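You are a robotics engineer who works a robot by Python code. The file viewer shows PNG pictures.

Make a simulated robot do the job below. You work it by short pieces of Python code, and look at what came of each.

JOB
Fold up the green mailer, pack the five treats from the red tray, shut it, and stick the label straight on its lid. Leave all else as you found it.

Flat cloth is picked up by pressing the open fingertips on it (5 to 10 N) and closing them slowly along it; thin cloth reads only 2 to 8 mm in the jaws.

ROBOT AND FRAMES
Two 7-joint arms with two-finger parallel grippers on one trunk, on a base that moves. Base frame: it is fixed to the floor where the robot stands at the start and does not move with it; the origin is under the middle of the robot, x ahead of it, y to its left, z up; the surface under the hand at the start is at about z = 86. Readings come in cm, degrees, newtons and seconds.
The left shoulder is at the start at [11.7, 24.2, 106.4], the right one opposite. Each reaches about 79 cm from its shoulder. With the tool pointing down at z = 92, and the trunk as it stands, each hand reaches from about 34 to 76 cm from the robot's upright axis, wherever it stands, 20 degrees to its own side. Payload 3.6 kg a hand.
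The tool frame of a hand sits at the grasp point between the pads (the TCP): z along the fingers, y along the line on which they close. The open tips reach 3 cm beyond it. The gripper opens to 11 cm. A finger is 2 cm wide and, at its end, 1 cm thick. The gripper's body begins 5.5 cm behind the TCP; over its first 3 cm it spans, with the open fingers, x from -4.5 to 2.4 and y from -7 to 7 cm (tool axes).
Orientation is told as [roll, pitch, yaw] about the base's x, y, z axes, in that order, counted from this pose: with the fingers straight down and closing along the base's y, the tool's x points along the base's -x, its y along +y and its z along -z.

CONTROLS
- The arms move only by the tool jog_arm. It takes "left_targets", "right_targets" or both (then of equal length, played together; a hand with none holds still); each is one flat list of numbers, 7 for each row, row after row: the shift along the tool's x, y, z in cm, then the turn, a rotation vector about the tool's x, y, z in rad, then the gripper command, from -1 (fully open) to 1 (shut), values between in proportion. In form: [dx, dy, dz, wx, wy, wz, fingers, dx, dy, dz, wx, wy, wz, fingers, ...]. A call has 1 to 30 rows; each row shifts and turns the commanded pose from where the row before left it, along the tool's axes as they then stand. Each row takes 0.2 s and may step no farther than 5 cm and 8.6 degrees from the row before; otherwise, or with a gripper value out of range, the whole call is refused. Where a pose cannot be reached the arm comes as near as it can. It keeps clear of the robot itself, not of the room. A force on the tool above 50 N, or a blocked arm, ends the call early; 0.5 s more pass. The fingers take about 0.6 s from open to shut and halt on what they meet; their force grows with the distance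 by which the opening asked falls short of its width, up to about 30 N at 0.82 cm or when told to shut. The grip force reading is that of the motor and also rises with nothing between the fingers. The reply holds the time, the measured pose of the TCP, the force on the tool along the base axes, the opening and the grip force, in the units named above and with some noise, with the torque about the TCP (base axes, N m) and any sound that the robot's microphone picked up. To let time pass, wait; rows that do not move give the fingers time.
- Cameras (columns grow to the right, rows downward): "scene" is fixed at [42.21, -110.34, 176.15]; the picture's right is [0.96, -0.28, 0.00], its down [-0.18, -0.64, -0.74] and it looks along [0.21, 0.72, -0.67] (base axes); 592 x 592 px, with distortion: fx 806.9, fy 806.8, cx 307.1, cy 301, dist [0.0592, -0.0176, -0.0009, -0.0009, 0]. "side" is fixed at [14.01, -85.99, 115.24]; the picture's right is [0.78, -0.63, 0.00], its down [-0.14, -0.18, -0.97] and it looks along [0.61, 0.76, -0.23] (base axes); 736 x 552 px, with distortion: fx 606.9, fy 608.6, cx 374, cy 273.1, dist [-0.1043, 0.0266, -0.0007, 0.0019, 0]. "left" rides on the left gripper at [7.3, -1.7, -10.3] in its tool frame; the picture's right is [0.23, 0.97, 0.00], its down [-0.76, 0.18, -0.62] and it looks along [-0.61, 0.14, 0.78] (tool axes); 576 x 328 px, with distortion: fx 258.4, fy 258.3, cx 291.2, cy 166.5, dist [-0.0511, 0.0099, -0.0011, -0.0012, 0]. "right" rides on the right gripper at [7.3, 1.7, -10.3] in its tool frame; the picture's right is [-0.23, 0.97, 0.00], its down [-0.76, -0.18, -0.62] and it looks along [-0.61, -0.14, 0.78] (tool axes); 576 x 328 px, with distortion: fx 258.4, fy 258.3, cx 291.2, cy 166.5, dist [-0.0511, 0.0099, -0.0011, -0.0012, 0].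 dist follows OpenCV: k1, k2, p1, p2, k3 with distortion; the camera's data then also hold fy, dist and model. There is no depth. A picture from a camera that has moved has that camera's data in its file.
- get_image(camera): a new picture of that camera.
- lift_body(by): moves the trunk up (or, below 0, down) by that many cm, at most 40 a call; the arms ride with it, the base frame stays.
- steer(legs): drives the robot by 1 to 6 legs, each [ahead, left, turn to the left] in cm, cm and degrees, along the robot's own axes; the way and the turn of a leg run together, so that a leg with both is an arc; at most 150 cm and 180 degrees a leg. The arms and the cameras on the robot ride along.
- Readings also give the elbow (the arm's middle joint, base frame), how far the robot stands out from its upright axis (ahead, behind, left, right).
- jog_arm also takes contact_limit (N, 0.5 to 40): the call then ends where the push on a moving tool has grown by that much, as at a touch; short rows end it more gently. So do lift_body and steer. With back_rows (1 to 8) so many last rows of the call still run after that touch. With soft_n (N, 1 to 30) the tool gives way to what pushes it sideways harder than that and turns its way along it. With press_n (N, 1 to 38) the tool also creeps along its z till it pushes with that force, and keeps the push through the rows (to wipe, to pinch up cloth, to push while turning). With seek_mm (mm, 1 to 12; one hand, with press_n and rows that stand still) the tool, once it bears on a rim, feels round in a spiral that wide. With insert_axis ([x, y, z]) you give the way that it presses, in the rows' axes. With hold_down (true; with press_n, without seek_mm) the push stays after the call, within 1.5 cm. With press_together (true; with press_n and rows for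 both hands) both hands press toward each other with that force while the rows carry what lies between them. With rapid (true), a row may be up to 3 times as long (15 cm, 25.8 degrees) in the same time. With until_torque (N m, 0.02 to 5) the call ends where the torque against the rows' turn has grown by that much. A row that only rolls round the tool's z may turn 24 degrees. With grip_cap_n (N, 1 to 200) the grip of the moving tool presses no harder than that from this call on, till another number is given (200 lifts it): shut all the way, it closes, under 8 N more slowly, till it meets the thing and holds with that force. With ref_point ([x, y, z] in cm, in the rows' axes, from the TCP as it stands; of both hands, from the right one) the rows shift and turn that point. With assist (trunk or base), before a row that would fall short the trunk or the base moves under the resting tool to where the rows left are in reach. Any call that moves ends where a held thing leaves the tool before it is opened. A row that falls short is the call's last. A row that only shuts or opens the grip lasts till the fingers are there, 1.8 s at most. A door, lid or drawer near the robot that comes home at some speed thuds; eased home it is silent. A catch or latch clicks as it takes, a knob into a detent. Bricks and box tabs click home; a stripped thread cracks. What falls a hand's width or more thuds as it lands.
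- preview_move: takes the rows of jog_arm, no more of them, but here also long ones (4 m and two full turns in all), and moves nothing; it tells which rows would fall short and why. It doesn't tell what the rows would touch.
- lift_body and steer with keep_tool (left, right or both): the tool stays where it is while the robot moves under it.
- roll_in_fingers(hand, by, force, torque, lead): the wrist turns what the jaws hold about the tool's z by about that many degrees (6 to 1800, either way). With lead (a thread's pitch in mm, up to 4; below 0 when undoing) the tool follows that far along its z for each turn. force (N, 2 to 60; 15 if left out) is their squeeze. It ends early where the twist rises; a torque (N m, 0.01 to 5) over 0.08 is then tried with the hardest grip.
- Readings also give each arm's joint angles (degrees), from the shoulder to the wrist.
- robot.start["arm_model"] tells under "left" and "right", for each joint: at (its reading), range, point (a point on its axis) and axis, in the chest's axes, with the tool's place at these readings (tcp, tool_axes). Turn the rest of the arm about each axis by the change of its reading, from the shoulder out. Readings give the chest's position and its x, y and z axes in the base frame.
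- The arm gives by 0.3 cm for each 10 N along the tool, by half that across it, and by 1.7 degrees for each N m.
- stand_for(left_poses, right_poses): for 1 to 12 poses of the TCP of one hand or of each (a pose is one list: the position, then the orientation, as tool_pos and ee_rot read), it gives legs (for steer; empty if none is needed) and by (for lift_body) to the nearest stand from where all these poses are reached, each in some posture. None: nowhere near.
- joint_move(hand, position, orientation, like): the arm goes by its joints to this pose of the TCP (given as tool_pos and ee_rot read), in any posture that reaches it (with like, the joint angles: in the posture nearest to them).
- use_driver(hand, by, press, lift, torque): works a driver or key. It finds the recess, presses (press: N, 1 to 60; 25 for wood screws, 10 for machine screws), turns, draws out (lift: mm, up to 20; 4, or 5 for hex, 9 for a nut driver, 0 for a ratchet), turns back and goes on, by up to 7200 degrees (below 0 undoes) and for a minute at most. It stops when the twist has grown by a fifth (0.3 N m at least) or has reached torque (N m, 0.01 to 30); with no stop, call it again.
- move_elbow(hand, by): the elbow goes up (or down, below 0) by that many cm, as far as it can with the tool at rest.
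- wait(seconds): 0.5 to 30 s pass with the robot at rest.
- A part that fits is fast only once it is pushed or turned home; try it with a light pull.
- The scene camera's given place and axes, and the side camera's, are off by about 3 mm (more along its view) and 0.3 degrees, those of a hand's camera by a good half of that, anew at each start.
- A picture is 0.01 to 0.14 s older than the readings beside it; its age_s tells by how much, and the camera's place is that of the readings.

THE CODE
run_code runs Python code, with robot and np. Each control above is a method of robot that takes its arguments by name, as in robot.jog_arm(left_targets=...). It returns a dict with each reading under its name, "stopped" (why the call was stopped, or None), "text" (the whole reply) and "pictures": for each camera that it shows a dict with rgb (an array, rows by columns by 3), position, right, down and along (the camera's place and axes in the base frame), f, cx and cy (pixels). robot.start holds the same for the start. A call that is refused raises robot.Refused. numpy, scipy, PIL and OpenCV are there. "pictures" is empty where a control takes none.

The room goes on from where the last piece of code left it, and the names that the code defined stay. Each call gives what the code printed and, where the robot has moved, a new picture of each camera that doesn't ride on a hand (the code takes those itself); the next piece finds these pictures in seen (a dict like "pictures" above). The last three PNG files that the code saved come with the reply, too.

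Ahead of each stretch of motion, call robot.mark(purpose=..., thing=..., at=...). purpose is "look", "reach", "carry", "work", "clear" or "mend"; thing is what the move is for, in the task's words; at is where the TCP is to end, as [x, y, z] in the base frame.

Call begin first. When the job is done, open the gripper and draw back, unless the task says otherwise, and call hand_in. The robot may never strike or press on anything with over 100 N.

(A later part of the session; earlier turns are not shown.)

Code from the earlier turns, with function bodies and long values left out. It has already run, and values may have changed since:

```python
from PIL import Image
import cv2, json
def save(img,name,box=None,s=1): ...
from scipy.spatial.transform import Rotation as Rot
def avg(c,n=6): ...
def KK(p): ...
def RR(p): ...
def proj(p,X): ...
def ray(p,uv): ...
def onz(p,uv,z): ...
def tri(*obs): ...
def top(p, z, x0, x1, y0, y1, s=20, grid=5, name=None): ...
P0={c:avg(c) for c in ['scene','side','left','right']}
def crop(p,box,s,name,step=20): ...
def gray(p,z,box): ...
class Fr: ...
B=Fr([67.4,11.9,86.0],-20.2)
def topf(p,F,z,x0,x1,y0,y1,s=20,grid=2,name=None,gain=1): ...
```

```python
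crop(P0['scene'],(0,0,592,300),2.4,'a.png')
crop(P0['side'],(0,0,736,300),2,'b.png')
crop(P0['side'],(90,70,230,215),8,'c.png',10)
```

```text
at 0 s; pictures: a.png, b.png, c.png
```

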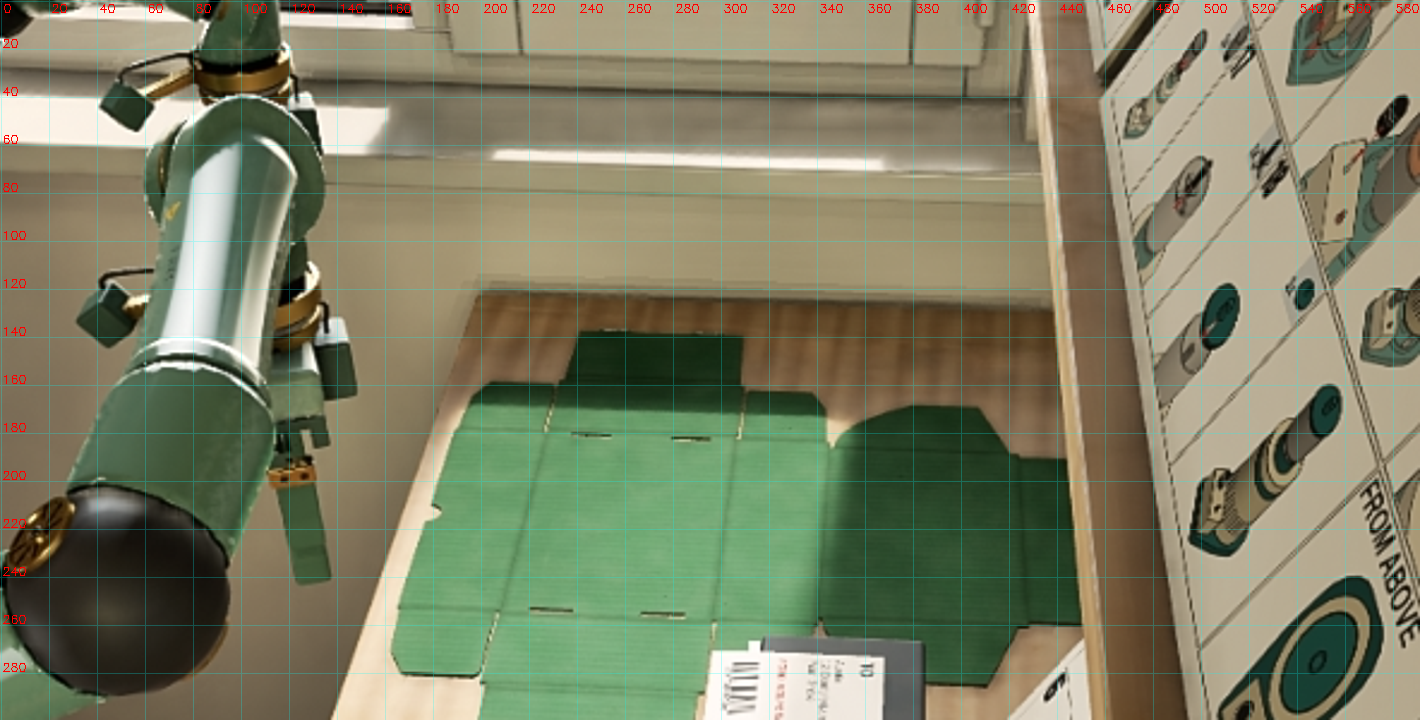

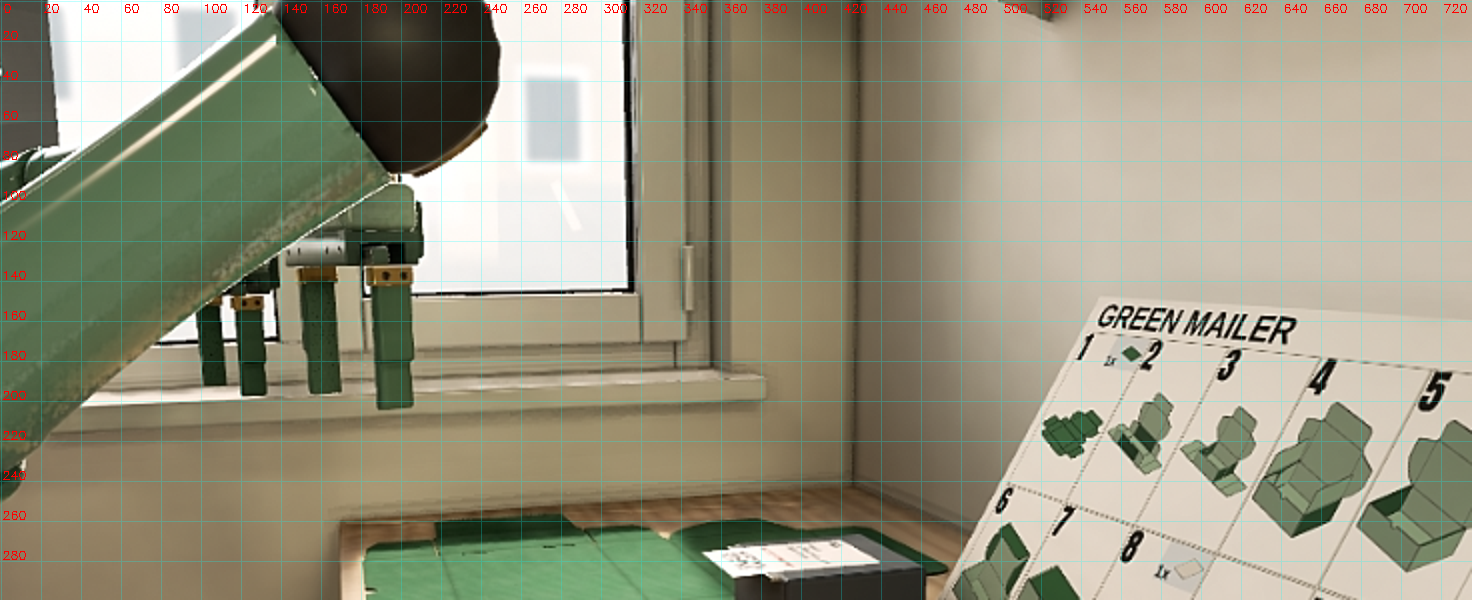

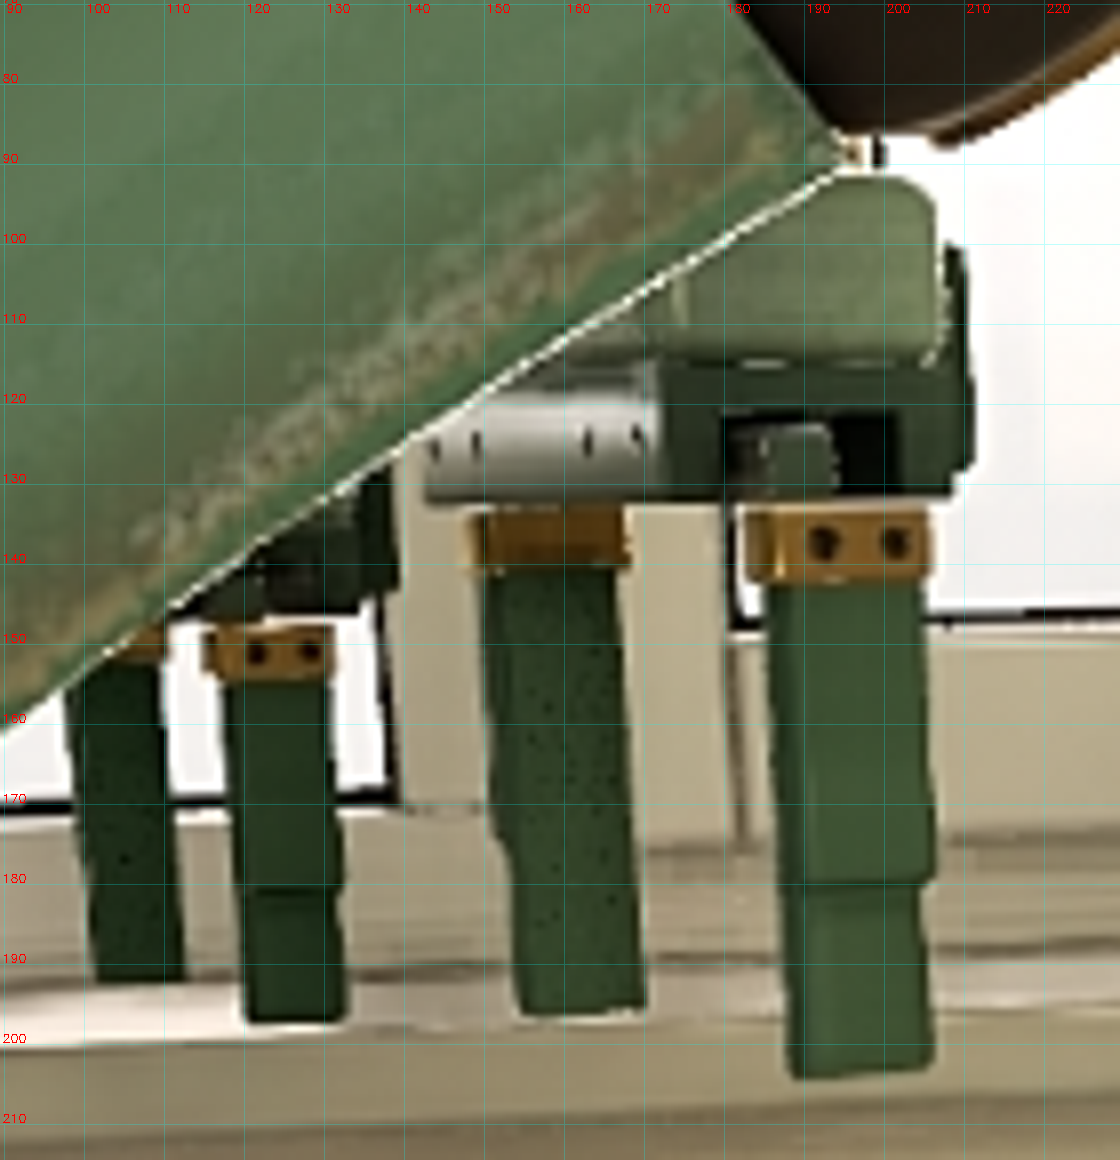

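```python
np.set_printoptions(precision=2,suppress=True,linewidth=160)
S,D=P0['scene'],P0['side']
def onplane(p,uv,F,ax,val):
    d=F.R.T@ray(p,uv); o=F.l(p['position']); return o+d*(val-o[ax])/d[ax]
def tb(*o):
    X,e=tri(*o); return B.l(X),np.round(e,2)
print('table corner',tb((S,(198,122)),(D,(170,260))))
print('room corner',onplane(D,(427,243),B,2,0))
print('window sash corner',tb((S,(380,26)),(D,(320,170))))
for v in [30,32,33,34]:
    print('sill',v,onplane(S,(300,68),B,1,v),onplane(D,(300,192),B,1,v))
print('disp top corners',tb((S,(385,267)),(D,(428,266))),tb((S,(385,315)),(D,(462,283))),tb((S,(313,312)),(D,(392,289))),tb((S,(317,265)),(D,(366,272))))
print('disp bottom',onplane(S,(313,346),B,2,0),onplane(S,(382,349),B,2,0),onplane(D,(393,339),B,2,0),onplane(D,(461,331),B,2,0),onplane(D,(367,316),B,2,0))
print('label',tb((S,(296,270.5)),(D,(350,275.5))),tb((S,(292.5,302.5)),(D,(366.5,288))),tb((S,(367.5,305)),(D,(439.5,280.5))),tb((S,(368,273.5)),(D,(419,269.5))))
print('sheet', onplane(D,(462,321),B,2,0),onplane(D,(657,448),B,2,0),onplane(S,(396,570),B,2,0),onplane(S,(394,330),B,2,0))
vv=onplane(D,(462,321),B,2,0)[1]
print('sheet top',onplane(D,(550,149),B,1,vv))
for u in [15,20,25,30]:
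    print('shelf',u,onplane(S,(470,421),B,0,u),onplane(S,(427,0),B,0,u))
print('shelf bracket', onplane(D,(525,10),B,0,48))
print('tray',onplane(S,(172,352),B,2,2),onplane(S,(318,364),B,2,2),onplane(S,(288,550),B,2,2),onplane(S,(107,530),B,2,2))
print('cams',B.l(S['position']),B.l(D['position']),'robot',B.l([0,0,0]))
def rot_of(e): return Rot.from_euler('xyz',e,degrees=True).as_matrix()@np.diag([-1.,1,-1])
st=robot.start
for h in ['left','right']:
    R=rot_of(st[h+'_ee_rot']); p=np.array(st[h+'_tool_pos'])
    for q in [[1,-6.5,3],[-1,-6.5,3],[1,5.5,3],[-1,5.5,3]]:
        print(h,q,proj(D,p+R@q),proj(S,p+R@q))
print(robot.start['text'])
```

```text
table corner (array([-17.49,  34.79,  -0.15]), array([0.38, 0.38]))
room corner [47.68 35.58  0.  ]
window sash corner (array([21.44, 44.15, 18.94]), array([0.54, 0.54]))
sill 30 [ 6.   30.   15.52] [12.64 30.   15.15]
sill 32 [ 5.84 32.   14.55] [13.05 32.   14.95]
sill 33 [ 5.76 33.   14.06] [13.26 33.   14.85]
sill 34 [ 5.68 34.   13.57] [13.47 34.   14.75]
disp top corners (array([ 23.41, -21.57,   7.29]), array([0.58, 0.58])) (array([ 23.57, -33.2 ,   7.3 ]), array([0.38, 0.38])) (array([ 12.63, -33.37,   7.35]), array([0.42, 0.42])) (array([ 12.49, -22.01,   7.28]), array([0.44, 0.44]))
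disp bottom [ 12.99 -33.7    0.  ] [ 23.83 -33.58   0.  ] [ 12.69 -32.76  -0.  ] [ 23.57 -32.71   0.  ] [ 12.57 -21.02  -0.  ]
label (array([  9.27, -23.88,   7.42]), array([0.38, 0.38])) (array([  9.4 , -31.54,   7.36]), array([0.34, 0.34])) (array([ 20.87, -31.26,   7.42]), array([0.41, 0.41])) (array([ 20.79, -23.73,   7.43]), array([0.44, 0.44]))
sheet [ 25.92 -28.35   0.  ] [ 25.67 -70.51   0.  ] [ 25.61 -71.21   0.  ] [ 25.74 -29.13   0.  ]
sheet top [ 40.31 -28.35  26.53]
shelf 15 [  15.   -138.66  108.17] [  15.   -170.82  108.78]
shelf 20 [  20.   -117.3    82.92] [  20.   -104.41   82.68]
shelf 25 [ 25.   -95.95  57.67] [ 25.   -38.    56.58]
shelf 30 [ 30.   -74.59  32.42] [30.   28.41 30.49]
shelf bracket [48.   -7.09 51.39]
tray [ -8.25 -38.52   2.  ] [ 14.12 -39.44   2.  ] [ 12.43 -70.69   2.  ] [-10.12 -69.47   2.  ]
cams [  18.57 -123.42   90.15] [ -16.3  -110.3    29.24] robot [-59.15 -34.44 -86.  ]
left [1, -6.5, 3] [122.9 198.7] [110.88 127.72]
left [-1, -6.5, 3] [134.58 197.8 ] [122.55 126.18]
left [1, 5.5, 3] [103.8  193.56] [103.74  95.7 ]
left [-1, 5.5, 3] [114.64 192.79] [114.78  94.34]
right [1, -6.5, 3] [191.77 205.24] [119.27 241.97]
right [-1, -6.5, 3] [207.42 203.92] [133.74 239.6 ]
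right [1, 5.5, 3] [157.35 197.18] [110.21 194.79]
right [-1, 5.5, 3] [171.61 196.1 ] [123.72 192.77]
clock: 0.0
left_tool_pos: [45.06, 25.81, 107.33]
left_ee_rot: [-0.1, 0.1, 0.1]
left_force: [0.6, -0.2, -0.6]
left_wrist_torque: [-0.01, -0.01, -0.02]
left_opening: 10.98
left_grip_force: 0.2
left_joint angles: [148.2, 54.3, -104.4, 111.1, 163.9, -125.1, 100.4]
left_elbow: [27.5, 48.07, 119.81]
right_tool_pos: [42.82, -10.29, 109.68]
right_ee_rot: [0.0, 0.1, 0.0]
right_force: [-0.1, -0.2, 0.8]
right_wrist_torque: [0.01, 0.01, 0.0]
right_opening: 10.99
right_grip_force: 0.1
right_joint angles: [143.1, 30.6, -92.0, 106.4, -95.0, 119.7, -143.2]
right_elbow: [34.2, -37.45, 123.46]
trunk travel left (down, up): [-18.2, 58.1]
robot x, y, heading: [0.34, -0.16, -0.2]
stands out: [50.5, 27.5, 54.9, 43.4]
chest position: [9.84, -0.09, 107.0]
chest axes: [[0.962, 0.0, -0.2731], [0.0, 1.0, -0.0001], [0.2731, 0.0001, 0.962]]
at 0 s; pictures: none, as the robot has not moved
```

```python
from scipy.optimize import least_squares
AM=robot.start['arm_model']
def rv(a,t):
    K=np.array([[0,-a[2],a[1]],[a[2],0,-a[0]],[-a[1],a[0],0]]); return np.eye(3)+np.sin(t)*K+(1-np.cos(t))*K@K
AMn={h:dict(at=np.array(m['at']),pt=np.array(m['point']),ax=np.array([np.array(a)/np.linalg.norm(a) for a in m['axis']]),tcp=np.array(m['tcp']),T=np.array(m['tool_axes']).T,rng=np.array(m['range'])) for h,m in AM.items()}
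def fk(h,q,ch):
    m=AMn[h]; R=np.eye(3); t=np.zeros(3); pts=[];axs=[]
    for i in range(7):
        pts.append(R@m['pt'][i]+t); axs.append(R@m['ax'][i])
        Ri=rv(m['ax'][i],np.radians(q[i]-m['at'][i])); t=t+R@(m['pt'][i]-Ri@m['pt'][i]); R=R@Ri
    cp,cR=ch
    return cR@(R@m['tcp']+t)+cp, cR@R@m['T'], np.array(pts)@cR.T+cp, np.array(axs)@cR.T
def chest(r): return np.array(r['chest position']),np.array(r['chest axes']).T
for h in ['left','right']:
    p,R,pts,_=fk(h,st[h+'_joint angles'],chest(st)); print(p,R,pts,sep='\n')
    a=AMn[h]['ax']; print([round(float(np.degrees(np.arccos(a[i]@a[i+1]))),1) for i in range(6)])
# hand shape from the scene picture (right hand, plane through its middle)
W=Fr([0,0,0],0)
for n,uv in dict(cam_out=(32,134),cam_low=(48,145),cam_top=(42,117),house_low=(148,164),house_top=(145,133),body=(137,185)).items():
    for yy in [-10.3,-14]:
        X=onplane(S,uv,W,1,yy); print(n,yy,rot_of(st['right_ee_rot']).T@(X-st['right_tool_pos']))
crop(S,(20,0,180,260),5,'a.png',10)
# rectify the sheet
a0=B.w([25.92,-28.35,0]);a1=B.w([25.67,-70.51,0]);a2=B.w([40.31,-28.35,26.53])
gx,gy=np.meshgrid(np.linspace(0,1,1400),np.linspace(1,0,1000))
u=proj(D,a0+gx[...,None]*(a1-a0)+gy[...,None]*(a2-a0)).astype(np.float32)
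Image.fromarray(cv2.remap(D['rgb'],u[...,0],u[...,1],cv2.INTER_CUBIC)).save('b.png')
```

```text
[ 44.95  25.77 107.44]
[[-1. -0.  0.]
 [-0.  1. -0.]
 [-0. -0. -1.]]
[[ 11.7   17.27 106.48]
 [ 11.7   24.07 106.48]
 [ 15.73  31.68 110.17]
 [ 27.33  47.76 119.78]
 [ 34.3   41.82 122.88]
 [ 44.93  25.78 126.44]
 [ 44.94  25.77 120.94]]
[90.0, 90.0, 90.0, 90.0, 60.0, 60.0]
[ 42.77 -10.45 109.77]
[[-1.  0. -0.]
 [ 0.  1.  0.]
 [ 0.  0. -1.]]
[[ 11.7  -17.47 106.48]
 [ 11.7  -24.27 106.48]
 [ 18.1  -29.04 111.37]
 [ 34.3  -37.64 123.57]
 [ 38.56 -29.43 126.39]
 [ 42.77 -10.46 128.77]
 [ 42.77 -10.45 123.27]]
[90.0, 90.0, 90.0, 90.0, 60.0, 60.0]
cam_out -10.3 [  9.22  -0.01 -11.63]
cam_out -14 [  8.91  -3.71 -13.66]
cam_low -10.3 [ 7.61 -0.01 -9.75]
cam_low -14 [  7.35  -3.71 -11.84]
cam_top -10.3 [  7.48  -0.01 -13.85]
cam_top -14 [  7.23  -3.71 -15.79]
house_low -10.3 [-4.9  -0.01 -4.74]
house_low -14 [-4.69 -3.71 -7.02]
house_top -10.3 [-5.14 -0.01 -9.61]
house_top -14 [ -4.92  -3.71 -11.71]
body -10.3 [-2.92 -0.01 -1.59]
body -14 [-2.79 -3.71 -3.99]
at 0 s; pictures: a.png, b.png
```

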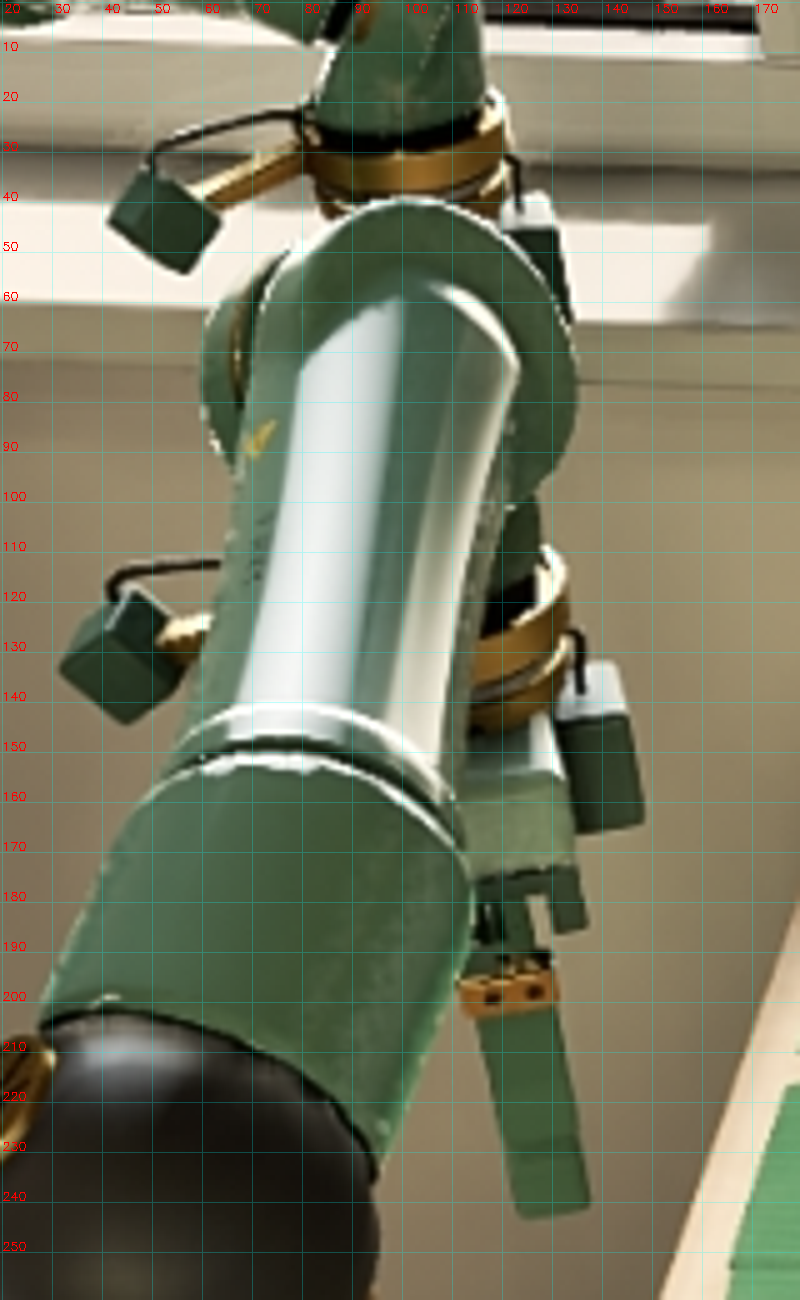

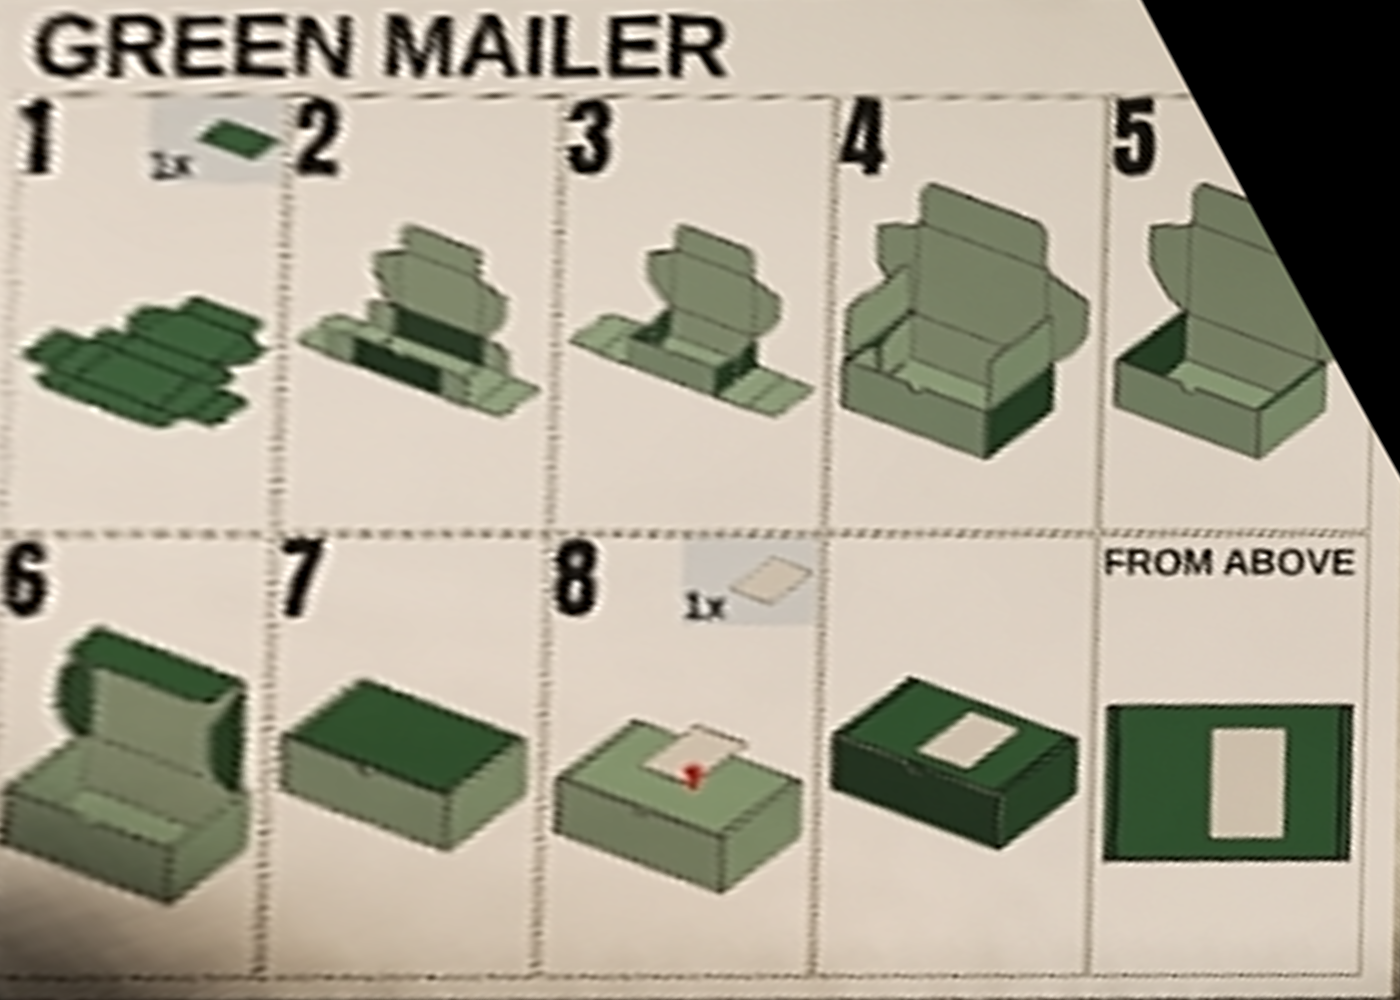

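```python
from scipy.spatial.transform import Slerp
D0=np.diag([-1.,1,-1])
def ori(pitch=0,lean=0,yaw=0,spin=0,F=None):
    """pitch>0: fingers point forward(+u); lean>0: fingers point left(+v); yaw about vertical; spin about own axis first (as yaw)"""
    F=F or B
    return F.R@Rot.from_euler('z',yaw,degrees=True).as_matrix()@Rot.from_euler('x',lean,degrees=True).as_matrix()@Rot.from_euler('y',-pitch,degrees=True).as_matrix()@Rot.from_euler('z',spin,degrees=True).as_matrix()@D0
def eul(R): return Rot.from_matrix(R@D0).as_euler('xyz',degrees=True)
def gcmd(w): return float(np.clip(1-2*w/11.,-1,1))
last=dict(st)
cmd={h:[np.array(st[h+'_tool_pos']),rot_of(st[h+'_ee_rot']),-1.] for h in ['left','right']}
def rows_of(start,poses):
    p,R=start[0],start[1]; out=[]
    for q,Q,g in poses:
        out+=list(R.T@(q-p))+list(Rot.from_matrix(R.T@Q).as_rotvec())+[float(g)]
        p,R=q,Q
    return [float(x) for x in out]
def tip2tcp(tip,R,off=(0,0,3)): return np.asarray(tip,float)-R@np.array(off,float)
def pv(h,poses,shift=(0,0,0)):
    poses=[(p-np.array(shift),R,g) for p,R,g in poses]
    r=robot.preview_move(**{h+'_targets':rows_of(cmd[h],poses)}); return r['text']
T=Fr(B.o,B.deg)
print(ori(45)[:,2],ori(0,45)[:,2])
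for pit,yaw,v in [(45,0,-7),(45,20,-7),(30,0,-7),(30,20,-7)]:
  for sh in [(0,0,0),(7,0,0),(8.4,2.6,0)]:
    R=ori(pit,0,yaw)
    print(pit,yaw,v,sh,pv('right',[(tip2tcp(T.w([-21,v,-2.5]),R),R,1)],sh))
```

```text
[ 0.66 -0.24 -0.71] [ 0.24  0.66 -0.71]
45 0 -7 (0, 0, 0) right hand would fall short: row 1 (row 1: joint 2, 5 at its end (1 is at the shoulder); short by 0.7 cm and 1.0 degrees; another posture of the arm reaches the last pose; with assist the robot looks for a place from which the rows are in reach)
45 0 -7 (7, 0, 0) right hand would fall short: row 1 (row 1: joint 2, 5 at its end (1 is at the shoulder); short by 3.1 cm and 5.0 degrees; no clear posture reaches the last pose from here; it does with the base -7.1 cm ahead and 7.1 to the left; it does with the tool turned by [5.0, 14.0, 0.0] degrees about the base axes; with assist the robot looks for a place from which the rows are in reach)
45 0 -7 (8.4, 2.6, 0) right hand would fall short: row 1 (row 1: the arm would meet the robot's body; short by 4.2 cm and 6.0 degrees; no clear posture reaches the last pose from here; it does with the base -7.1 cm ahead and 7.1 to the left; it does with the tool turned by [5.0, 14.0, 0.0] degrees about the base axes; with assist the robot looks for a place from which the rows are in reach)
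45 20 -7 (0, 0, 0) every row is in reach
45 20 -7 (7, 0, 0) right hand would fall short: row 1 (row 1: the arm would meet the robot's body; short by 5.6 cm and 7.0 degrees; the last pose is in reach with the trunk moved by 10.0 cm; with assist the robot looks for a place from which the rows are in reach)
45 20 -7 (8.4, 2.6, 0) right hand would fall short: row 1 (row 1: the arm would meet the robot's body; short by 10.9 cm and 15.0 degrees; the last pose is in reach with the trunk moved by 15.0 cm; with assist the robot looks for a place from which the rows are in reach)
30 0 -7 (0, 0, 0) every row is in reach
30 0 -7 (7, 0, 0) every row is in reach
30 0 -7 (8.4, 2.6, 0) every row is in reach
30 20 -7 (0, 0, 0) every row is in reach
30 20 -7 (7, 0, 0) every row is in reach
30 20 -7 (8.4, 2.6, 0) every row is in reach
at 0 s; pictures: scene, side
```

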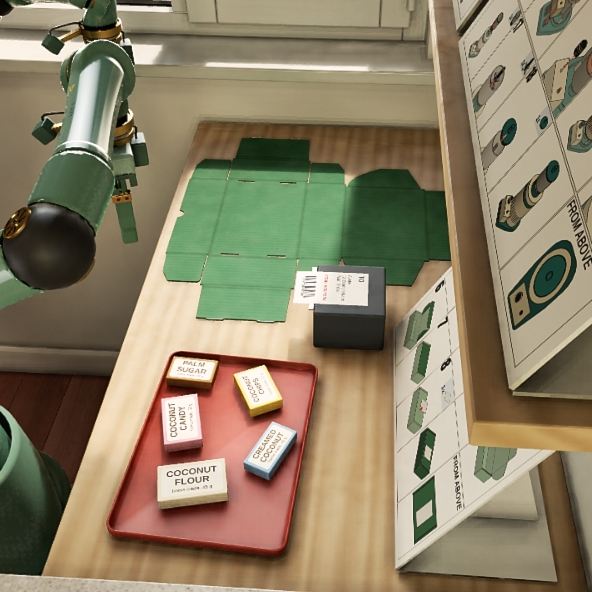

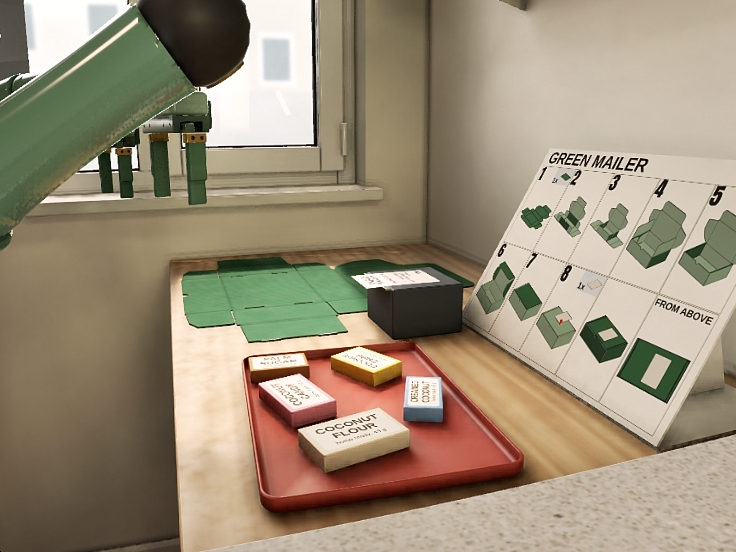

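```python
def jac(h,q,ch):
    p,R,pts,axs=fk(h,q,ch)
    J=np.vstack([np.cross(axs,p-pts).T/20.,axs.T]); return p,R,pts,J
def ik(h,p,R,q0,ch,it=60,null=None):
    q=np.array(q0,float); rng=AMn[h]['rng']
    for i in range(it):
        pp,RR_,pts,J=jac(h,q,ch)
        e=np.r_[(p-pp)/20.,Rot.from_matrix(R@RR_.T).as_rotvec()]
        if np.linalg.norm(e)<1e-4: break
        free=np.ones(7)
        for k in range(3):
            Jf=J*free
            dq=np.degrees(Jf.T@np.linalg.solve(Jf@Jf.T+1e-4*np.eye(6),e))
            dq*=min(1,15/np.abs(dq).max())
            bad=((q+dq<rng[:,0])|(q+dq>rng[:,1]))&(free>0)&((q<=rng[:,0]+1e-6)|(q>=rng[:,1]-1e-6))
            if not bad.any(): break
            free[bad]=0
        q=np.clip(q+dq,rng[:,0],rng[:,1])
    return q,np.linalg.norm(e),pts
def sols(h,p,R,ch,n=60,seed=0):
    rs=np.random.RandomState(seed); rng=AMn[h]['rng']; out=[]
    for i in range(n):
        q0=rs.uniform(rng[:,0],rng[:,1]); q0[0]=rs.uniform(20,170); q0[1]=rs.uniform(0,80); q0[2]=rs.uniform(-140,20)
        q,e,pts=ik(h,p,R,q0,ch,40)
        if e<2e-3: out.append((q,T.l(pts[3])))
    return out
ch0=chest(st)
def chs(du,dv,dz=0): return (ch0[0]+T.R@np.array([du,dv,dz]),ch0[1])
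keysL={'press0':([1,4,3],ori()),'press1':([-6,4,3],ori()),'edgeL':([-7,18,3],ori()),'rollL':([-7,0,16],ori()),'rollL2':([-7,2,5],ori()),'frontgrip':([-15,0,8],ori(spin=-90)),'frontgrip+':([-15,0,8],ori(spin=90))}
keysR={'front':([-22.5,-7,0],ori(30,0,0)),'ear':([6,-15,3],ori()),'earup':([-4,-12,5],ori(20)),'edgeR':([-7,-34,3],ori()),'rollR':([-7,-12,16],ori()),'label':([10,-27.5,7.4],ori(80,spin=90)),'label-':([10,-27.5,7.4],ori(80,spin=-90))}
for du,dv in [(6,4)]:
  for h,keys in [('left',keysL),('right',keysR)]:
    for n,(p,R) in keys.items():
        s=sols(h,T.w(p),R,chs(du,dv),40)
        for sg in [-1,1]:
            ss=[x for x in s if np.sign(x[0][5])==sg and x[0][2]<20]
            if ss:
                E=np.array([x[1] for x in ss]); Q=np.array([x[0] for x in ss])
                print(h,n,sg,len(ss),'elbow',E.min(0).round(),E.max(0).round(),'q5',Q[:,4].min().round(),Q[:,4].max().round(),'q7',Q[:,6].min().round(),Q[:,6].max().round(),'q4',Q[0,3].round())
```

```text
left press0 -1 9 elbow [-26.   8.  10.] [-25.  15.  34.] q5 121.0 163.0 q7 32.0 91.0 q4 72.0
left press0 1 5 elbow [-26.  14.  14.] [-25.  15.  21.] q5 -164.0 -127.0 q7 153.0 172.0 q4 72.0
left press1 -1 8 elbow [-30.  11.  12.] [-29.  20.  38.] q5 127.0 151.0 q7 40.0 95.0 q4 94.0
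left press1 1 10 elbow [-30.  16.  12.] [-29.  20.  33.] q5 -164.0 -83.0 q7 -172.0 171.0 q4 94.0
left edgeL -1 9 elbow [-35.  19.  12.] [-33.  24.  34.] q5 125.0 148.0 q7 27.0 74.0 q4 84.0
left edgeL 1 6 elbow [-35.  22.  13.] [-34.  24.  23.] q5 -164.0 -118.0 q7 139.0 163.0 q4 84.0
left rollL -1 7 elbow [-33.  10.  24.] [-27.  17.  42.] q5 149.0 164.0 q7 50.0 107.0 q4 92.0
left rollL 1 5 elbow [-28.  16.  21.] [-27.  17.  25.] q5 -164.0 -136.0 q7 152.0 172.0 q4 92.0
left rollL2 -1 8 elbow [-30.  10.  14.] [-29.  20.  40.] q5 131.0 154.0 q7 41.0 102.0 q4 97.0
left rollL2 1 10 elbow [-30.  15.  13.] [-29.  20.  35.] q5 -164.0 -82.0 q7 -171.0 172.0 q4 97.0
left frontgrip -1 9 elbow [-36.  12.  16.] [-32.  22.  43.] q5 137.0 151.0 q7 -40.0 29.0 q4 117.0
left frontgrip 1 8 elbow [-36.  16.  14.] [-31.  22.  40.] q5 -164.0 -77.0 q7 76.0 113.0 q4 117.0
left frontgrip+ -1 4 elbow [-35.  20.  15.] [-31.  21.  32.] q5 136.0 154.0 q7 -146.0 172.0 q4 117.0
left frontgrip+ 1 10 elbow [-36.  13.  16.] [-32.  22.  42.] q5 -152.0 -69.0 q7 -94.0 -66.0 q4 117.0
right front -1 2 elbow [-12. -28.  14.] [-12. -27.  21.] q5 119.0 132.0 q7 -172.0 -152.0 q4 102.0
right front 1 10 elbow [-14. -28.  14.] [-12. -26.  29.] q5 -155.0 164.0 q7 -120.0 -69.0 q4 102.0
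right ear -1 8 elbow [ -5. -42.  12.] [ -3. -40.  24.] q5 119.0 132.0 q7 108.0 132.0 q4 70.0
right ear 1 8 elbow [ -8. -42.  16.] [ -3. -38.  33.] q5 -152.0 -61.0 q7 -151.0 -133.0 q4 70.0
right earup -1 5 elbow [ -5. -40.  13.] [ -4. -39.  28.] q5 116.0 122.0 q7 142.0 166.0 q4 98.0
right earup 1 11 elbow [-16. -40.  12.] [ -4. -34.  41.] q5 -160.0 164.0 q7 -156.0 -94.0 q4 98.0
right edgeR -1 6 elbow [ -6. -63.  13.] [ -6. -62.  25.] q5 127.0 139.0 q7 130.0 151.0 q4 130.0
right edgeR 1 8 elbow [-10. -63.  12.] [ -6. -57.  40.] q5 -153.0 -82.0 q7 -140.0 -107.0 q4 130.0
right rollR -1 10 elbow [ -8. -41.  23.] [ -4. -38.  36.] q5 148.0 156.0 q7 126.0 168.0 q4 85.0
right rollR 1 8 elbow [-16. -41.  25.] [ -4. -38.  44.] q5 -143.0 -50.0 q7 -135.0 -119.0 q4 85.0
right label -1 14 elbow [-31. -56.  -9.] [ -3. -35.  16.] q5 -29.0 47.0 q7 -60.0 60.0 q4 121.0
right label 1 6 elbow [ -8. -56.   4.] [ -4. -47.  31.] q5 117.0 164.0 q7 -172.0 125.0 q4 121.0
right label- -1 15 elbow [-31. -56.  -8.] [ -3. -35.  34.] q5 -29.0 67.0 q7 -172.0 172.0 q4 121.0
right label- 1 10 elbow [-30. -56.  -8.] [ -3. -35.  17.] q5 112.0 133.0 q7 -94.0 -32.0 q4 121.0
at 0 s; pictures: none, as the robot has not moved
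```

```python
def sync(r,hs=('left','right')):
    for h in hs:
        cmd[h][0]=np.array(r[h+'_tool_pos']); cmd[h][1]=rot_of(r[h+'_ee_rot'])
def show(r,hs=('left','right'),F=None):
    F=F or B
    global last; last=r
    print('t',r['clock'],'stopped:',r['stopped'])
    for h in hs:
        p=np.array(r[h+'_tool_pos']);R=rot_of(r[h+'_ee_rot'])
        print(' ',h,'tcp',F.l(p),'tip',F.l(p+3*R[:,2]),'err',F.R.T@(p-cmd[h][0]),'%.1fdeg'%np.degrees(Rot.from_matrix(R.T@cmd[h][1]).magnitude()),'F',F.R.T@np.array(r[h+'_force']),'M',F.R.T@np.array(r[h+'_wrist_torque']),'open',r[h+'_opening'],r[h+'_grip_force'],'elb',T.l(r[h+'_elbow']).round(),'q',np.round(r[h+'_joint angles']))
    for l in r['text'].split('\n'):
        if not l.startswith(('clock','left_','right_','trunk travel','robot x','stands out','chest ')): print('  |',l)
robot.mark(purpose='reach',thing='green mailer',at=[53.2,29.2,107.3])
r=robot.steer(legs=[[8.2,3.4,0]]); sync(r); show(r); print(r['text'])
P1={c:avg(c,4) for c in ['left','right']}
topf(P1['left'],B,0,-21,20,-26,32,22,name='b.png')
topf(P1['right'],B,0,-21,24,-72,16,15,name='c.png')
```

```text
t 1.8 stopped: None
  left tcp [-19.36  11.48  21.37] tip [-19.37  11.47  18.37] err [0. 0. 0.] 0.0deg F [-0.3   0.53  0.2 ] M [-0.02 -0.02  0.01] open 10.98 0.1 elb [-43.  26.  34.] q [ 148.   54. -104.  111.  164. -125.  100.]
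  right tcp [ -8.89 -23.37  23.61] tip [ -8.89 -23.37  20.61] err [0. 0. 0.] 0.0deg F [-0.13  0.06  0.4 ] M [ 0.04  0.01 -0.01] open 10.99 0.2 elb [ -7. -52.  37.] q [ 143.   30.  -92.  106.  -95.  120. -143.]
clock: 1.8
left_tool_pos: [53.19, 29.36, 107.37]
left_ee_rot: [-0.1, 0.1, 0.1]
left_force: [-0.1, 0.6, 0.2]
left_wrist_torque: [-0.03, -0.01, 0.01]
left_opening: 10.98
left_grip_force: 0.1
left_joint angles: [148.2, 54.3, -104.4, 111.0, 164.0, -125.1, 100.4]
left_elbow: [35.6, 51.33, 119.59]
right_tool_pos: [50.99, -6.96, 109.61]
right_ee_rot: [0.0, 0.1, 0.0]
right_force: [-0.1, 0.1, 0.4]
right_wrist_torque: [0.04, 0.0, -0.01]
right_opening: 10.99
right_grip_force: 0.2
right_joint angles: [143.1, 30.5, -92.0, 106.4, -95.0, 119.8, -143.3]
right_elbow: [42.82, -34.01, 123.2]
trunk travel left (down, up): [-18.2, 58.1]
robot x, y, heading: [8.22, 3.56, 0.1]
stands out: [50.5, 31.2, 54.9, 43.4]
chest position: [18.02, 3.33, 106.86]
chest axes: [[0.962, 0.0001, -0.273], [-0.0001, 1.0, 0.0001], [0.273, 0.0, 0.962]]
at 2 s; pictures: scene, side, b.png, c.png
```

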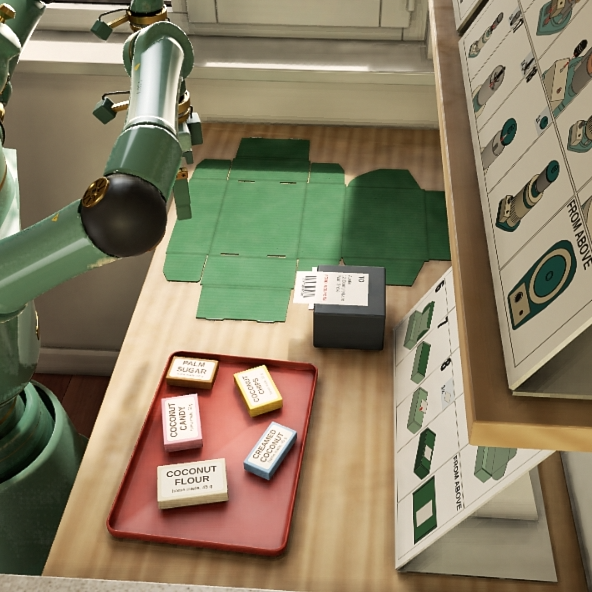

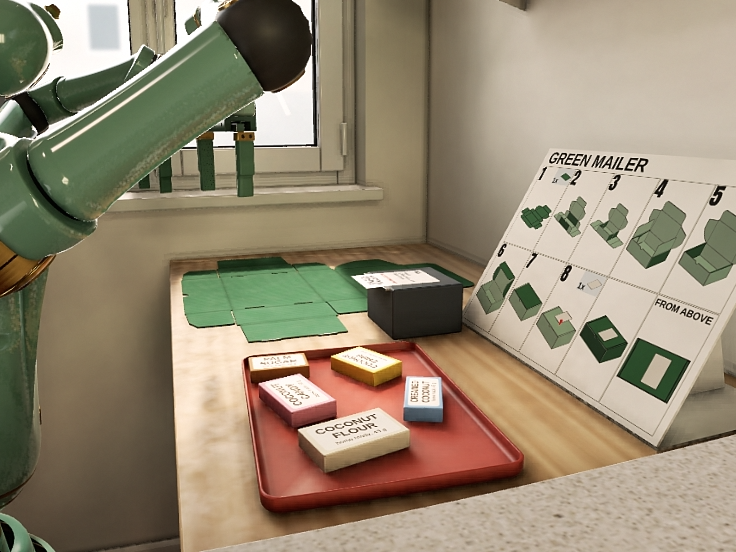

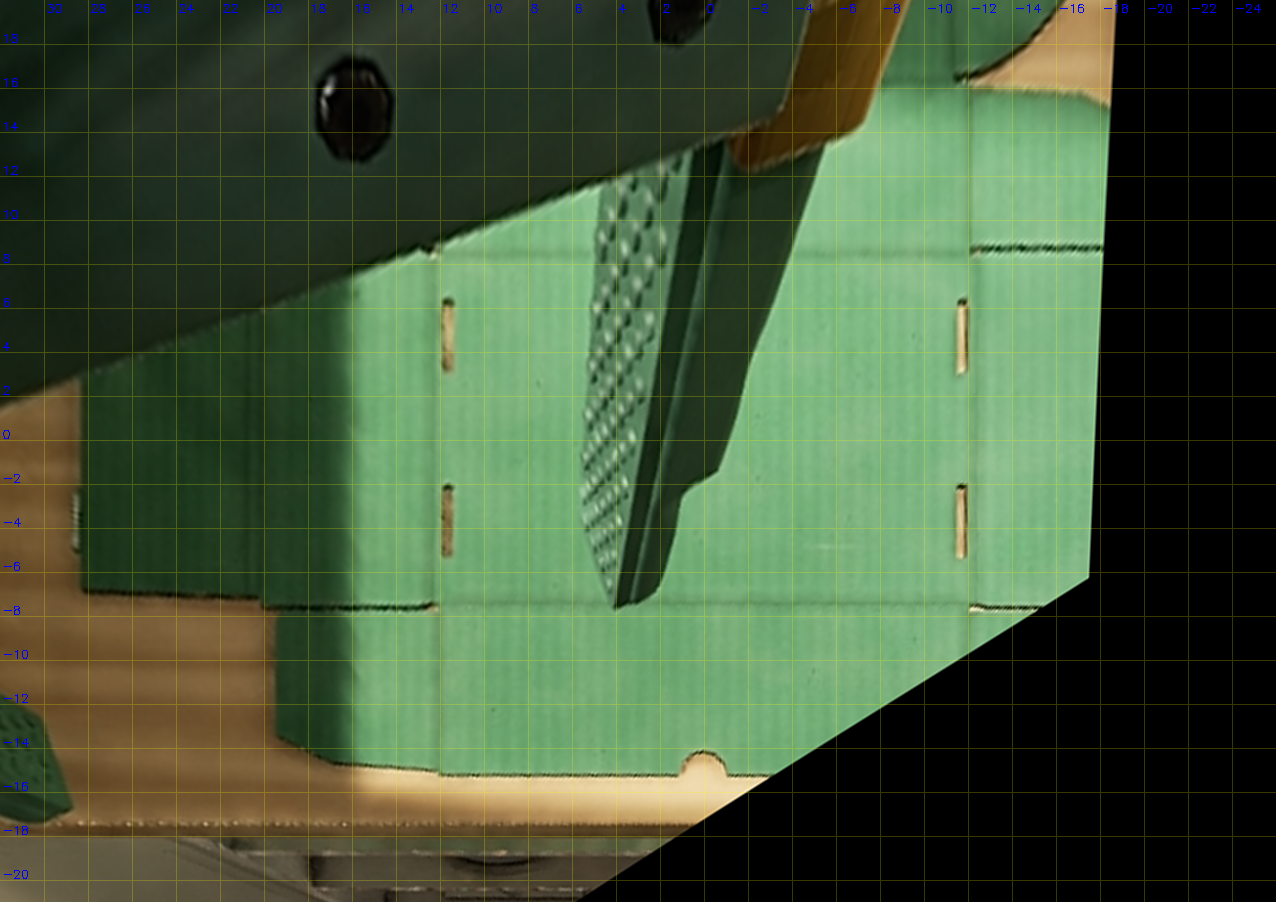

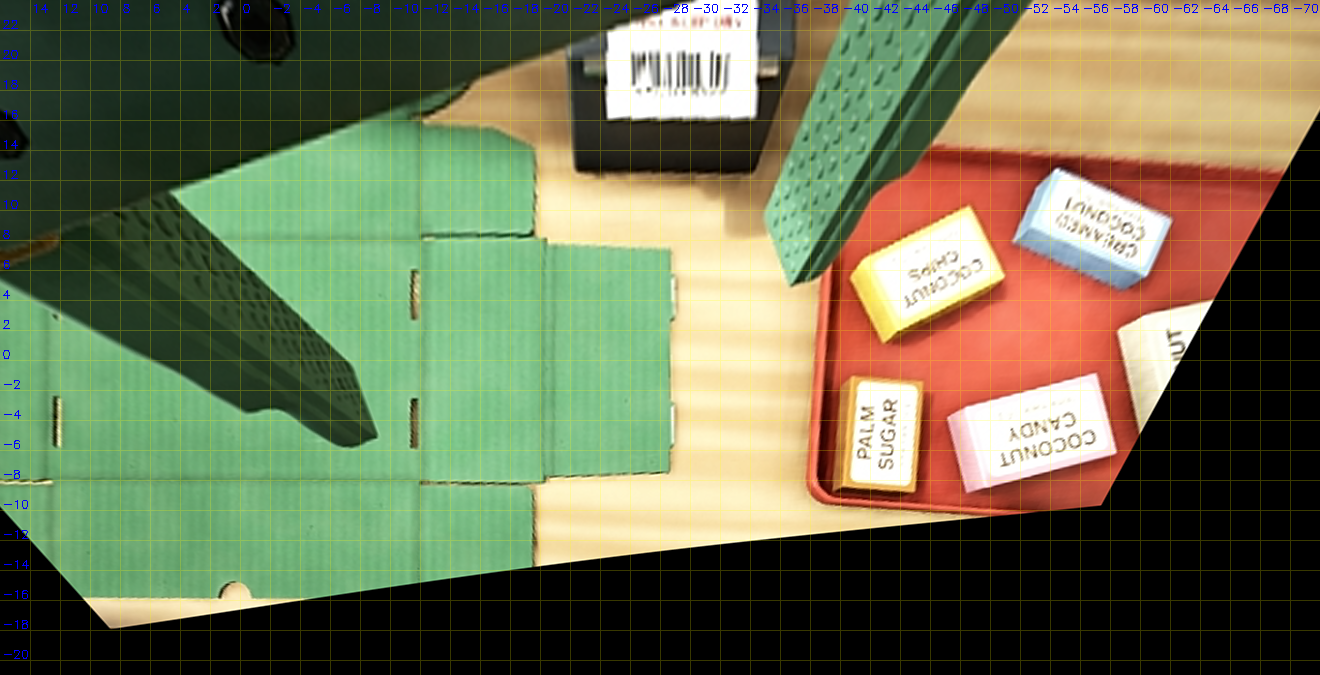

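```python
from scipy.interpolate import PchipInterpolator, CubicSpline
def path(h,wps,step=3.5,dstep=7.0,n=None,smooth=True,ease=True,start=None):
    """wps: list of (pos,R,grip or None). smooth path from the commanded pose"""
    s0=start or cmd[h]
    Ps=[s0[0]]+[np.asarray(w[0],float) for w in wps]; Rs=[s0[1]]+[w[1] for w in wps]
    G=[s0[2]]
    for w in wps: G.append(G[-1] if len(w)<3 or w[2] is None else w[2])
    d=[max(np.linalg.norm(Ps[i+1]-Ps[i])/step,np.degrees(Rot.from_matrix(Rs[i].T@Rs[i+1]).magnitude())/dstep,abs(G[i+1]-G[i])/0.7,1e-3) for i in range(len(wps))]
    t=np.r_[0,np.cumsum(d)]
    if n is None: n=max(1,int(np.ceil(t[-1]*(1.15 if ease else 1))))
    s=np.arange(1,n+1)/n
    if ease and n>=4:
        v=np.ones(n); v[0]=.55; v[-1]=.45
        if n>=8: v[-2]=.8
        s=np.cumsum(v)/v.sum()
    s=np.minimum(s*t[-1],t[-1])
    Pq=PchipInterpolator(t,np.array(Ps))(s) if (smooth and len(wps)>1) else np.array([np.interp(s,t,np.array(Ps)[:,k]) for k in range(3)]).T
    Rq=Slerp(t,Rot.from_matrix(np.array(Rs)))(s).as_matrix(); Gq=np.interp(s,t,G)
    return [(Pq[i],Rq[i],float(Gq[i])) for i in range(n)]
def pvw(L=None,R=None):
    kw={}
    L,R=pad(L,R)
    if L: kw['left_targets']=rows_of(cmd['left'],L)
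    if R: kw['right_targets']=rows_of(cmd['right'],R)
    return robot.preview_move(**kw)['text']
def pad(L,R):
    if L and R:
        n=max(len(L),len(R)); L=L+[L[-1]]*(n-len(L)); R=R+[R[-1]]*(n-len(R))
    return L,R
def go(L=None,R=None,quiet=False,resync=False,**kw):
    L,R=pad(L,R); n=len(L or R); r=None
    for i in range(0,n,30):
        k=dict(kw)
        if L: k['left_targets']=rows_of(cmd['left'],L[i:i+30])
        if R: k['right_targets']=rows_of(cmd['right'],R[i:i+30])
        r=robot.jog_arm(**k)
        hs=[h for h,x in (('left',L),('right',R)) if x]
        for h,x in (('left',L),('right',R)):
            if x: q=x[i:i+30][-1]; cmd[h]=[np.array(q[0]),np.array(q[1]),q[2]]
        if not quiet or r['stopped']: show(r,hs)
        globals()['last']=r
        if r['stopped'] or resync or 'press_n' in kw or 'soft_n' in kw: sync(r,hs)
        if r['stopped']: break
    return r
def still(h,n=2,g=None): return [(cmd[h][0],cmd[h][1],cmd[h][2] if g is None else g)]*n
def TP(tip,R,g=None,off=(0,0,3),F=None): return (tip2tcp((F or B).w(tip),R,off),R,g)
B=Fr(T.w([0.3,0.1,0]),-20.2)
Rf=ori(35,0,0)
L=path('left',[TP([-6,6.5,9],ori(0,0,5),-1),TP([1,4.5,1.2],ori(),-1)],step=3.2)
R=path('right',[TP([-21,-13,9],ori(22,0,8),0.3,F=T),TP([-24.0,-7,2],ori(33,0,0),1,F=T),TP([-23.3,-7,-3.4],Rf,1,F=T)],step=3.2)
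n=max(len(L),len(R)); print(len(L),len(R))
print(pvw(L,R))
```

```text
11 13
right hand would fall short: row 12, 13 (row 12: the arm would meet the robot's body; short by 0.3 cm and 0.0 degrees; the last pose is in reach with the trunk moved by 5.0 cm; with assist the robot looks for a place from which the rows are in reach)
at 2 s; pictures: scene, side
```

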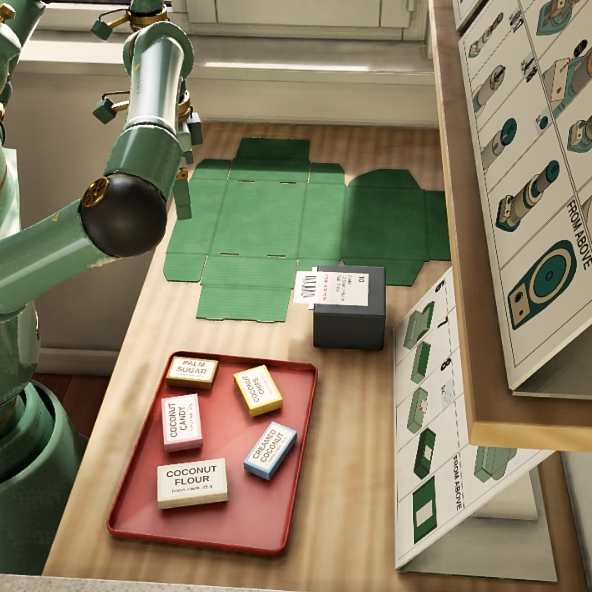

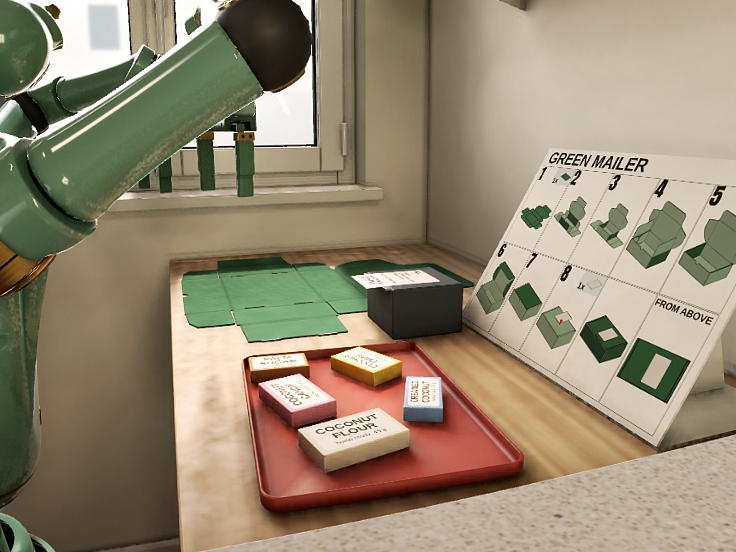

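```python
Rf=ori(33,0,0)
R=path('right',[TP([-19,-13,9],ori(20,0,8),0.3,F=T),TP([-22.2,-7,2.5],ori(31,0,0),1,F=T),TP([-21.7,-7,-3.2],Rf,1,F=T)],step=3.2)
L=path('left',[TP([-6,6.5,9],ori(0,0,5),-1),TP([1,4.5,1.2],ori(),-1)],n=len(R))
t=pvw(L,R); print(t)
if t.startswith('every'):
    robot.mark(purpose='reach',thing='green mailer',at=list(map(float,L[-1][0])))
    r=go(L,R)
    P2={c:avg(c,3) for c in ['left','right']}
    save(P2['left']['rgb'],'l.png',None,2); save(P2['right']['rgb'],'r.png',None,2)
```

```text
every row is in reach
t 5.0 stopped: None
  left tcp [1.02 4.42 4.14] tip [1.02 4.42 1.14] err [ 0.02 -0.08 -0.06] 0.2deg F [-0.33 -0.55 -1.2 ] M [ 0.01 -0.01 -0.01] open 10.98 0.1 elb [-25.  17.  23.] q [ 112.   22.  -95.   73.  130. -108.   66.]
  right tcp [-23.68  -7.09  -0.75] tip [-22.05  -7.1   -3.27] err [-0.05  0.01 -0.07] 0.1deg F [-0.02  0.63 -0.3 ] M [-0.   -0.02  0.02] open 0.0 23.1 elb [-14. -23.  28.] q [ 122.  -24. -106.  107. -135.  113.  -67.]
  | left joints allow a turn about the tool's z of: [270.0, -130.0]
  | right joints allow a turn about the tool's z of: [260.0, -40.0]
at 5 s; pictures: scene, side, l.png, r.png
```

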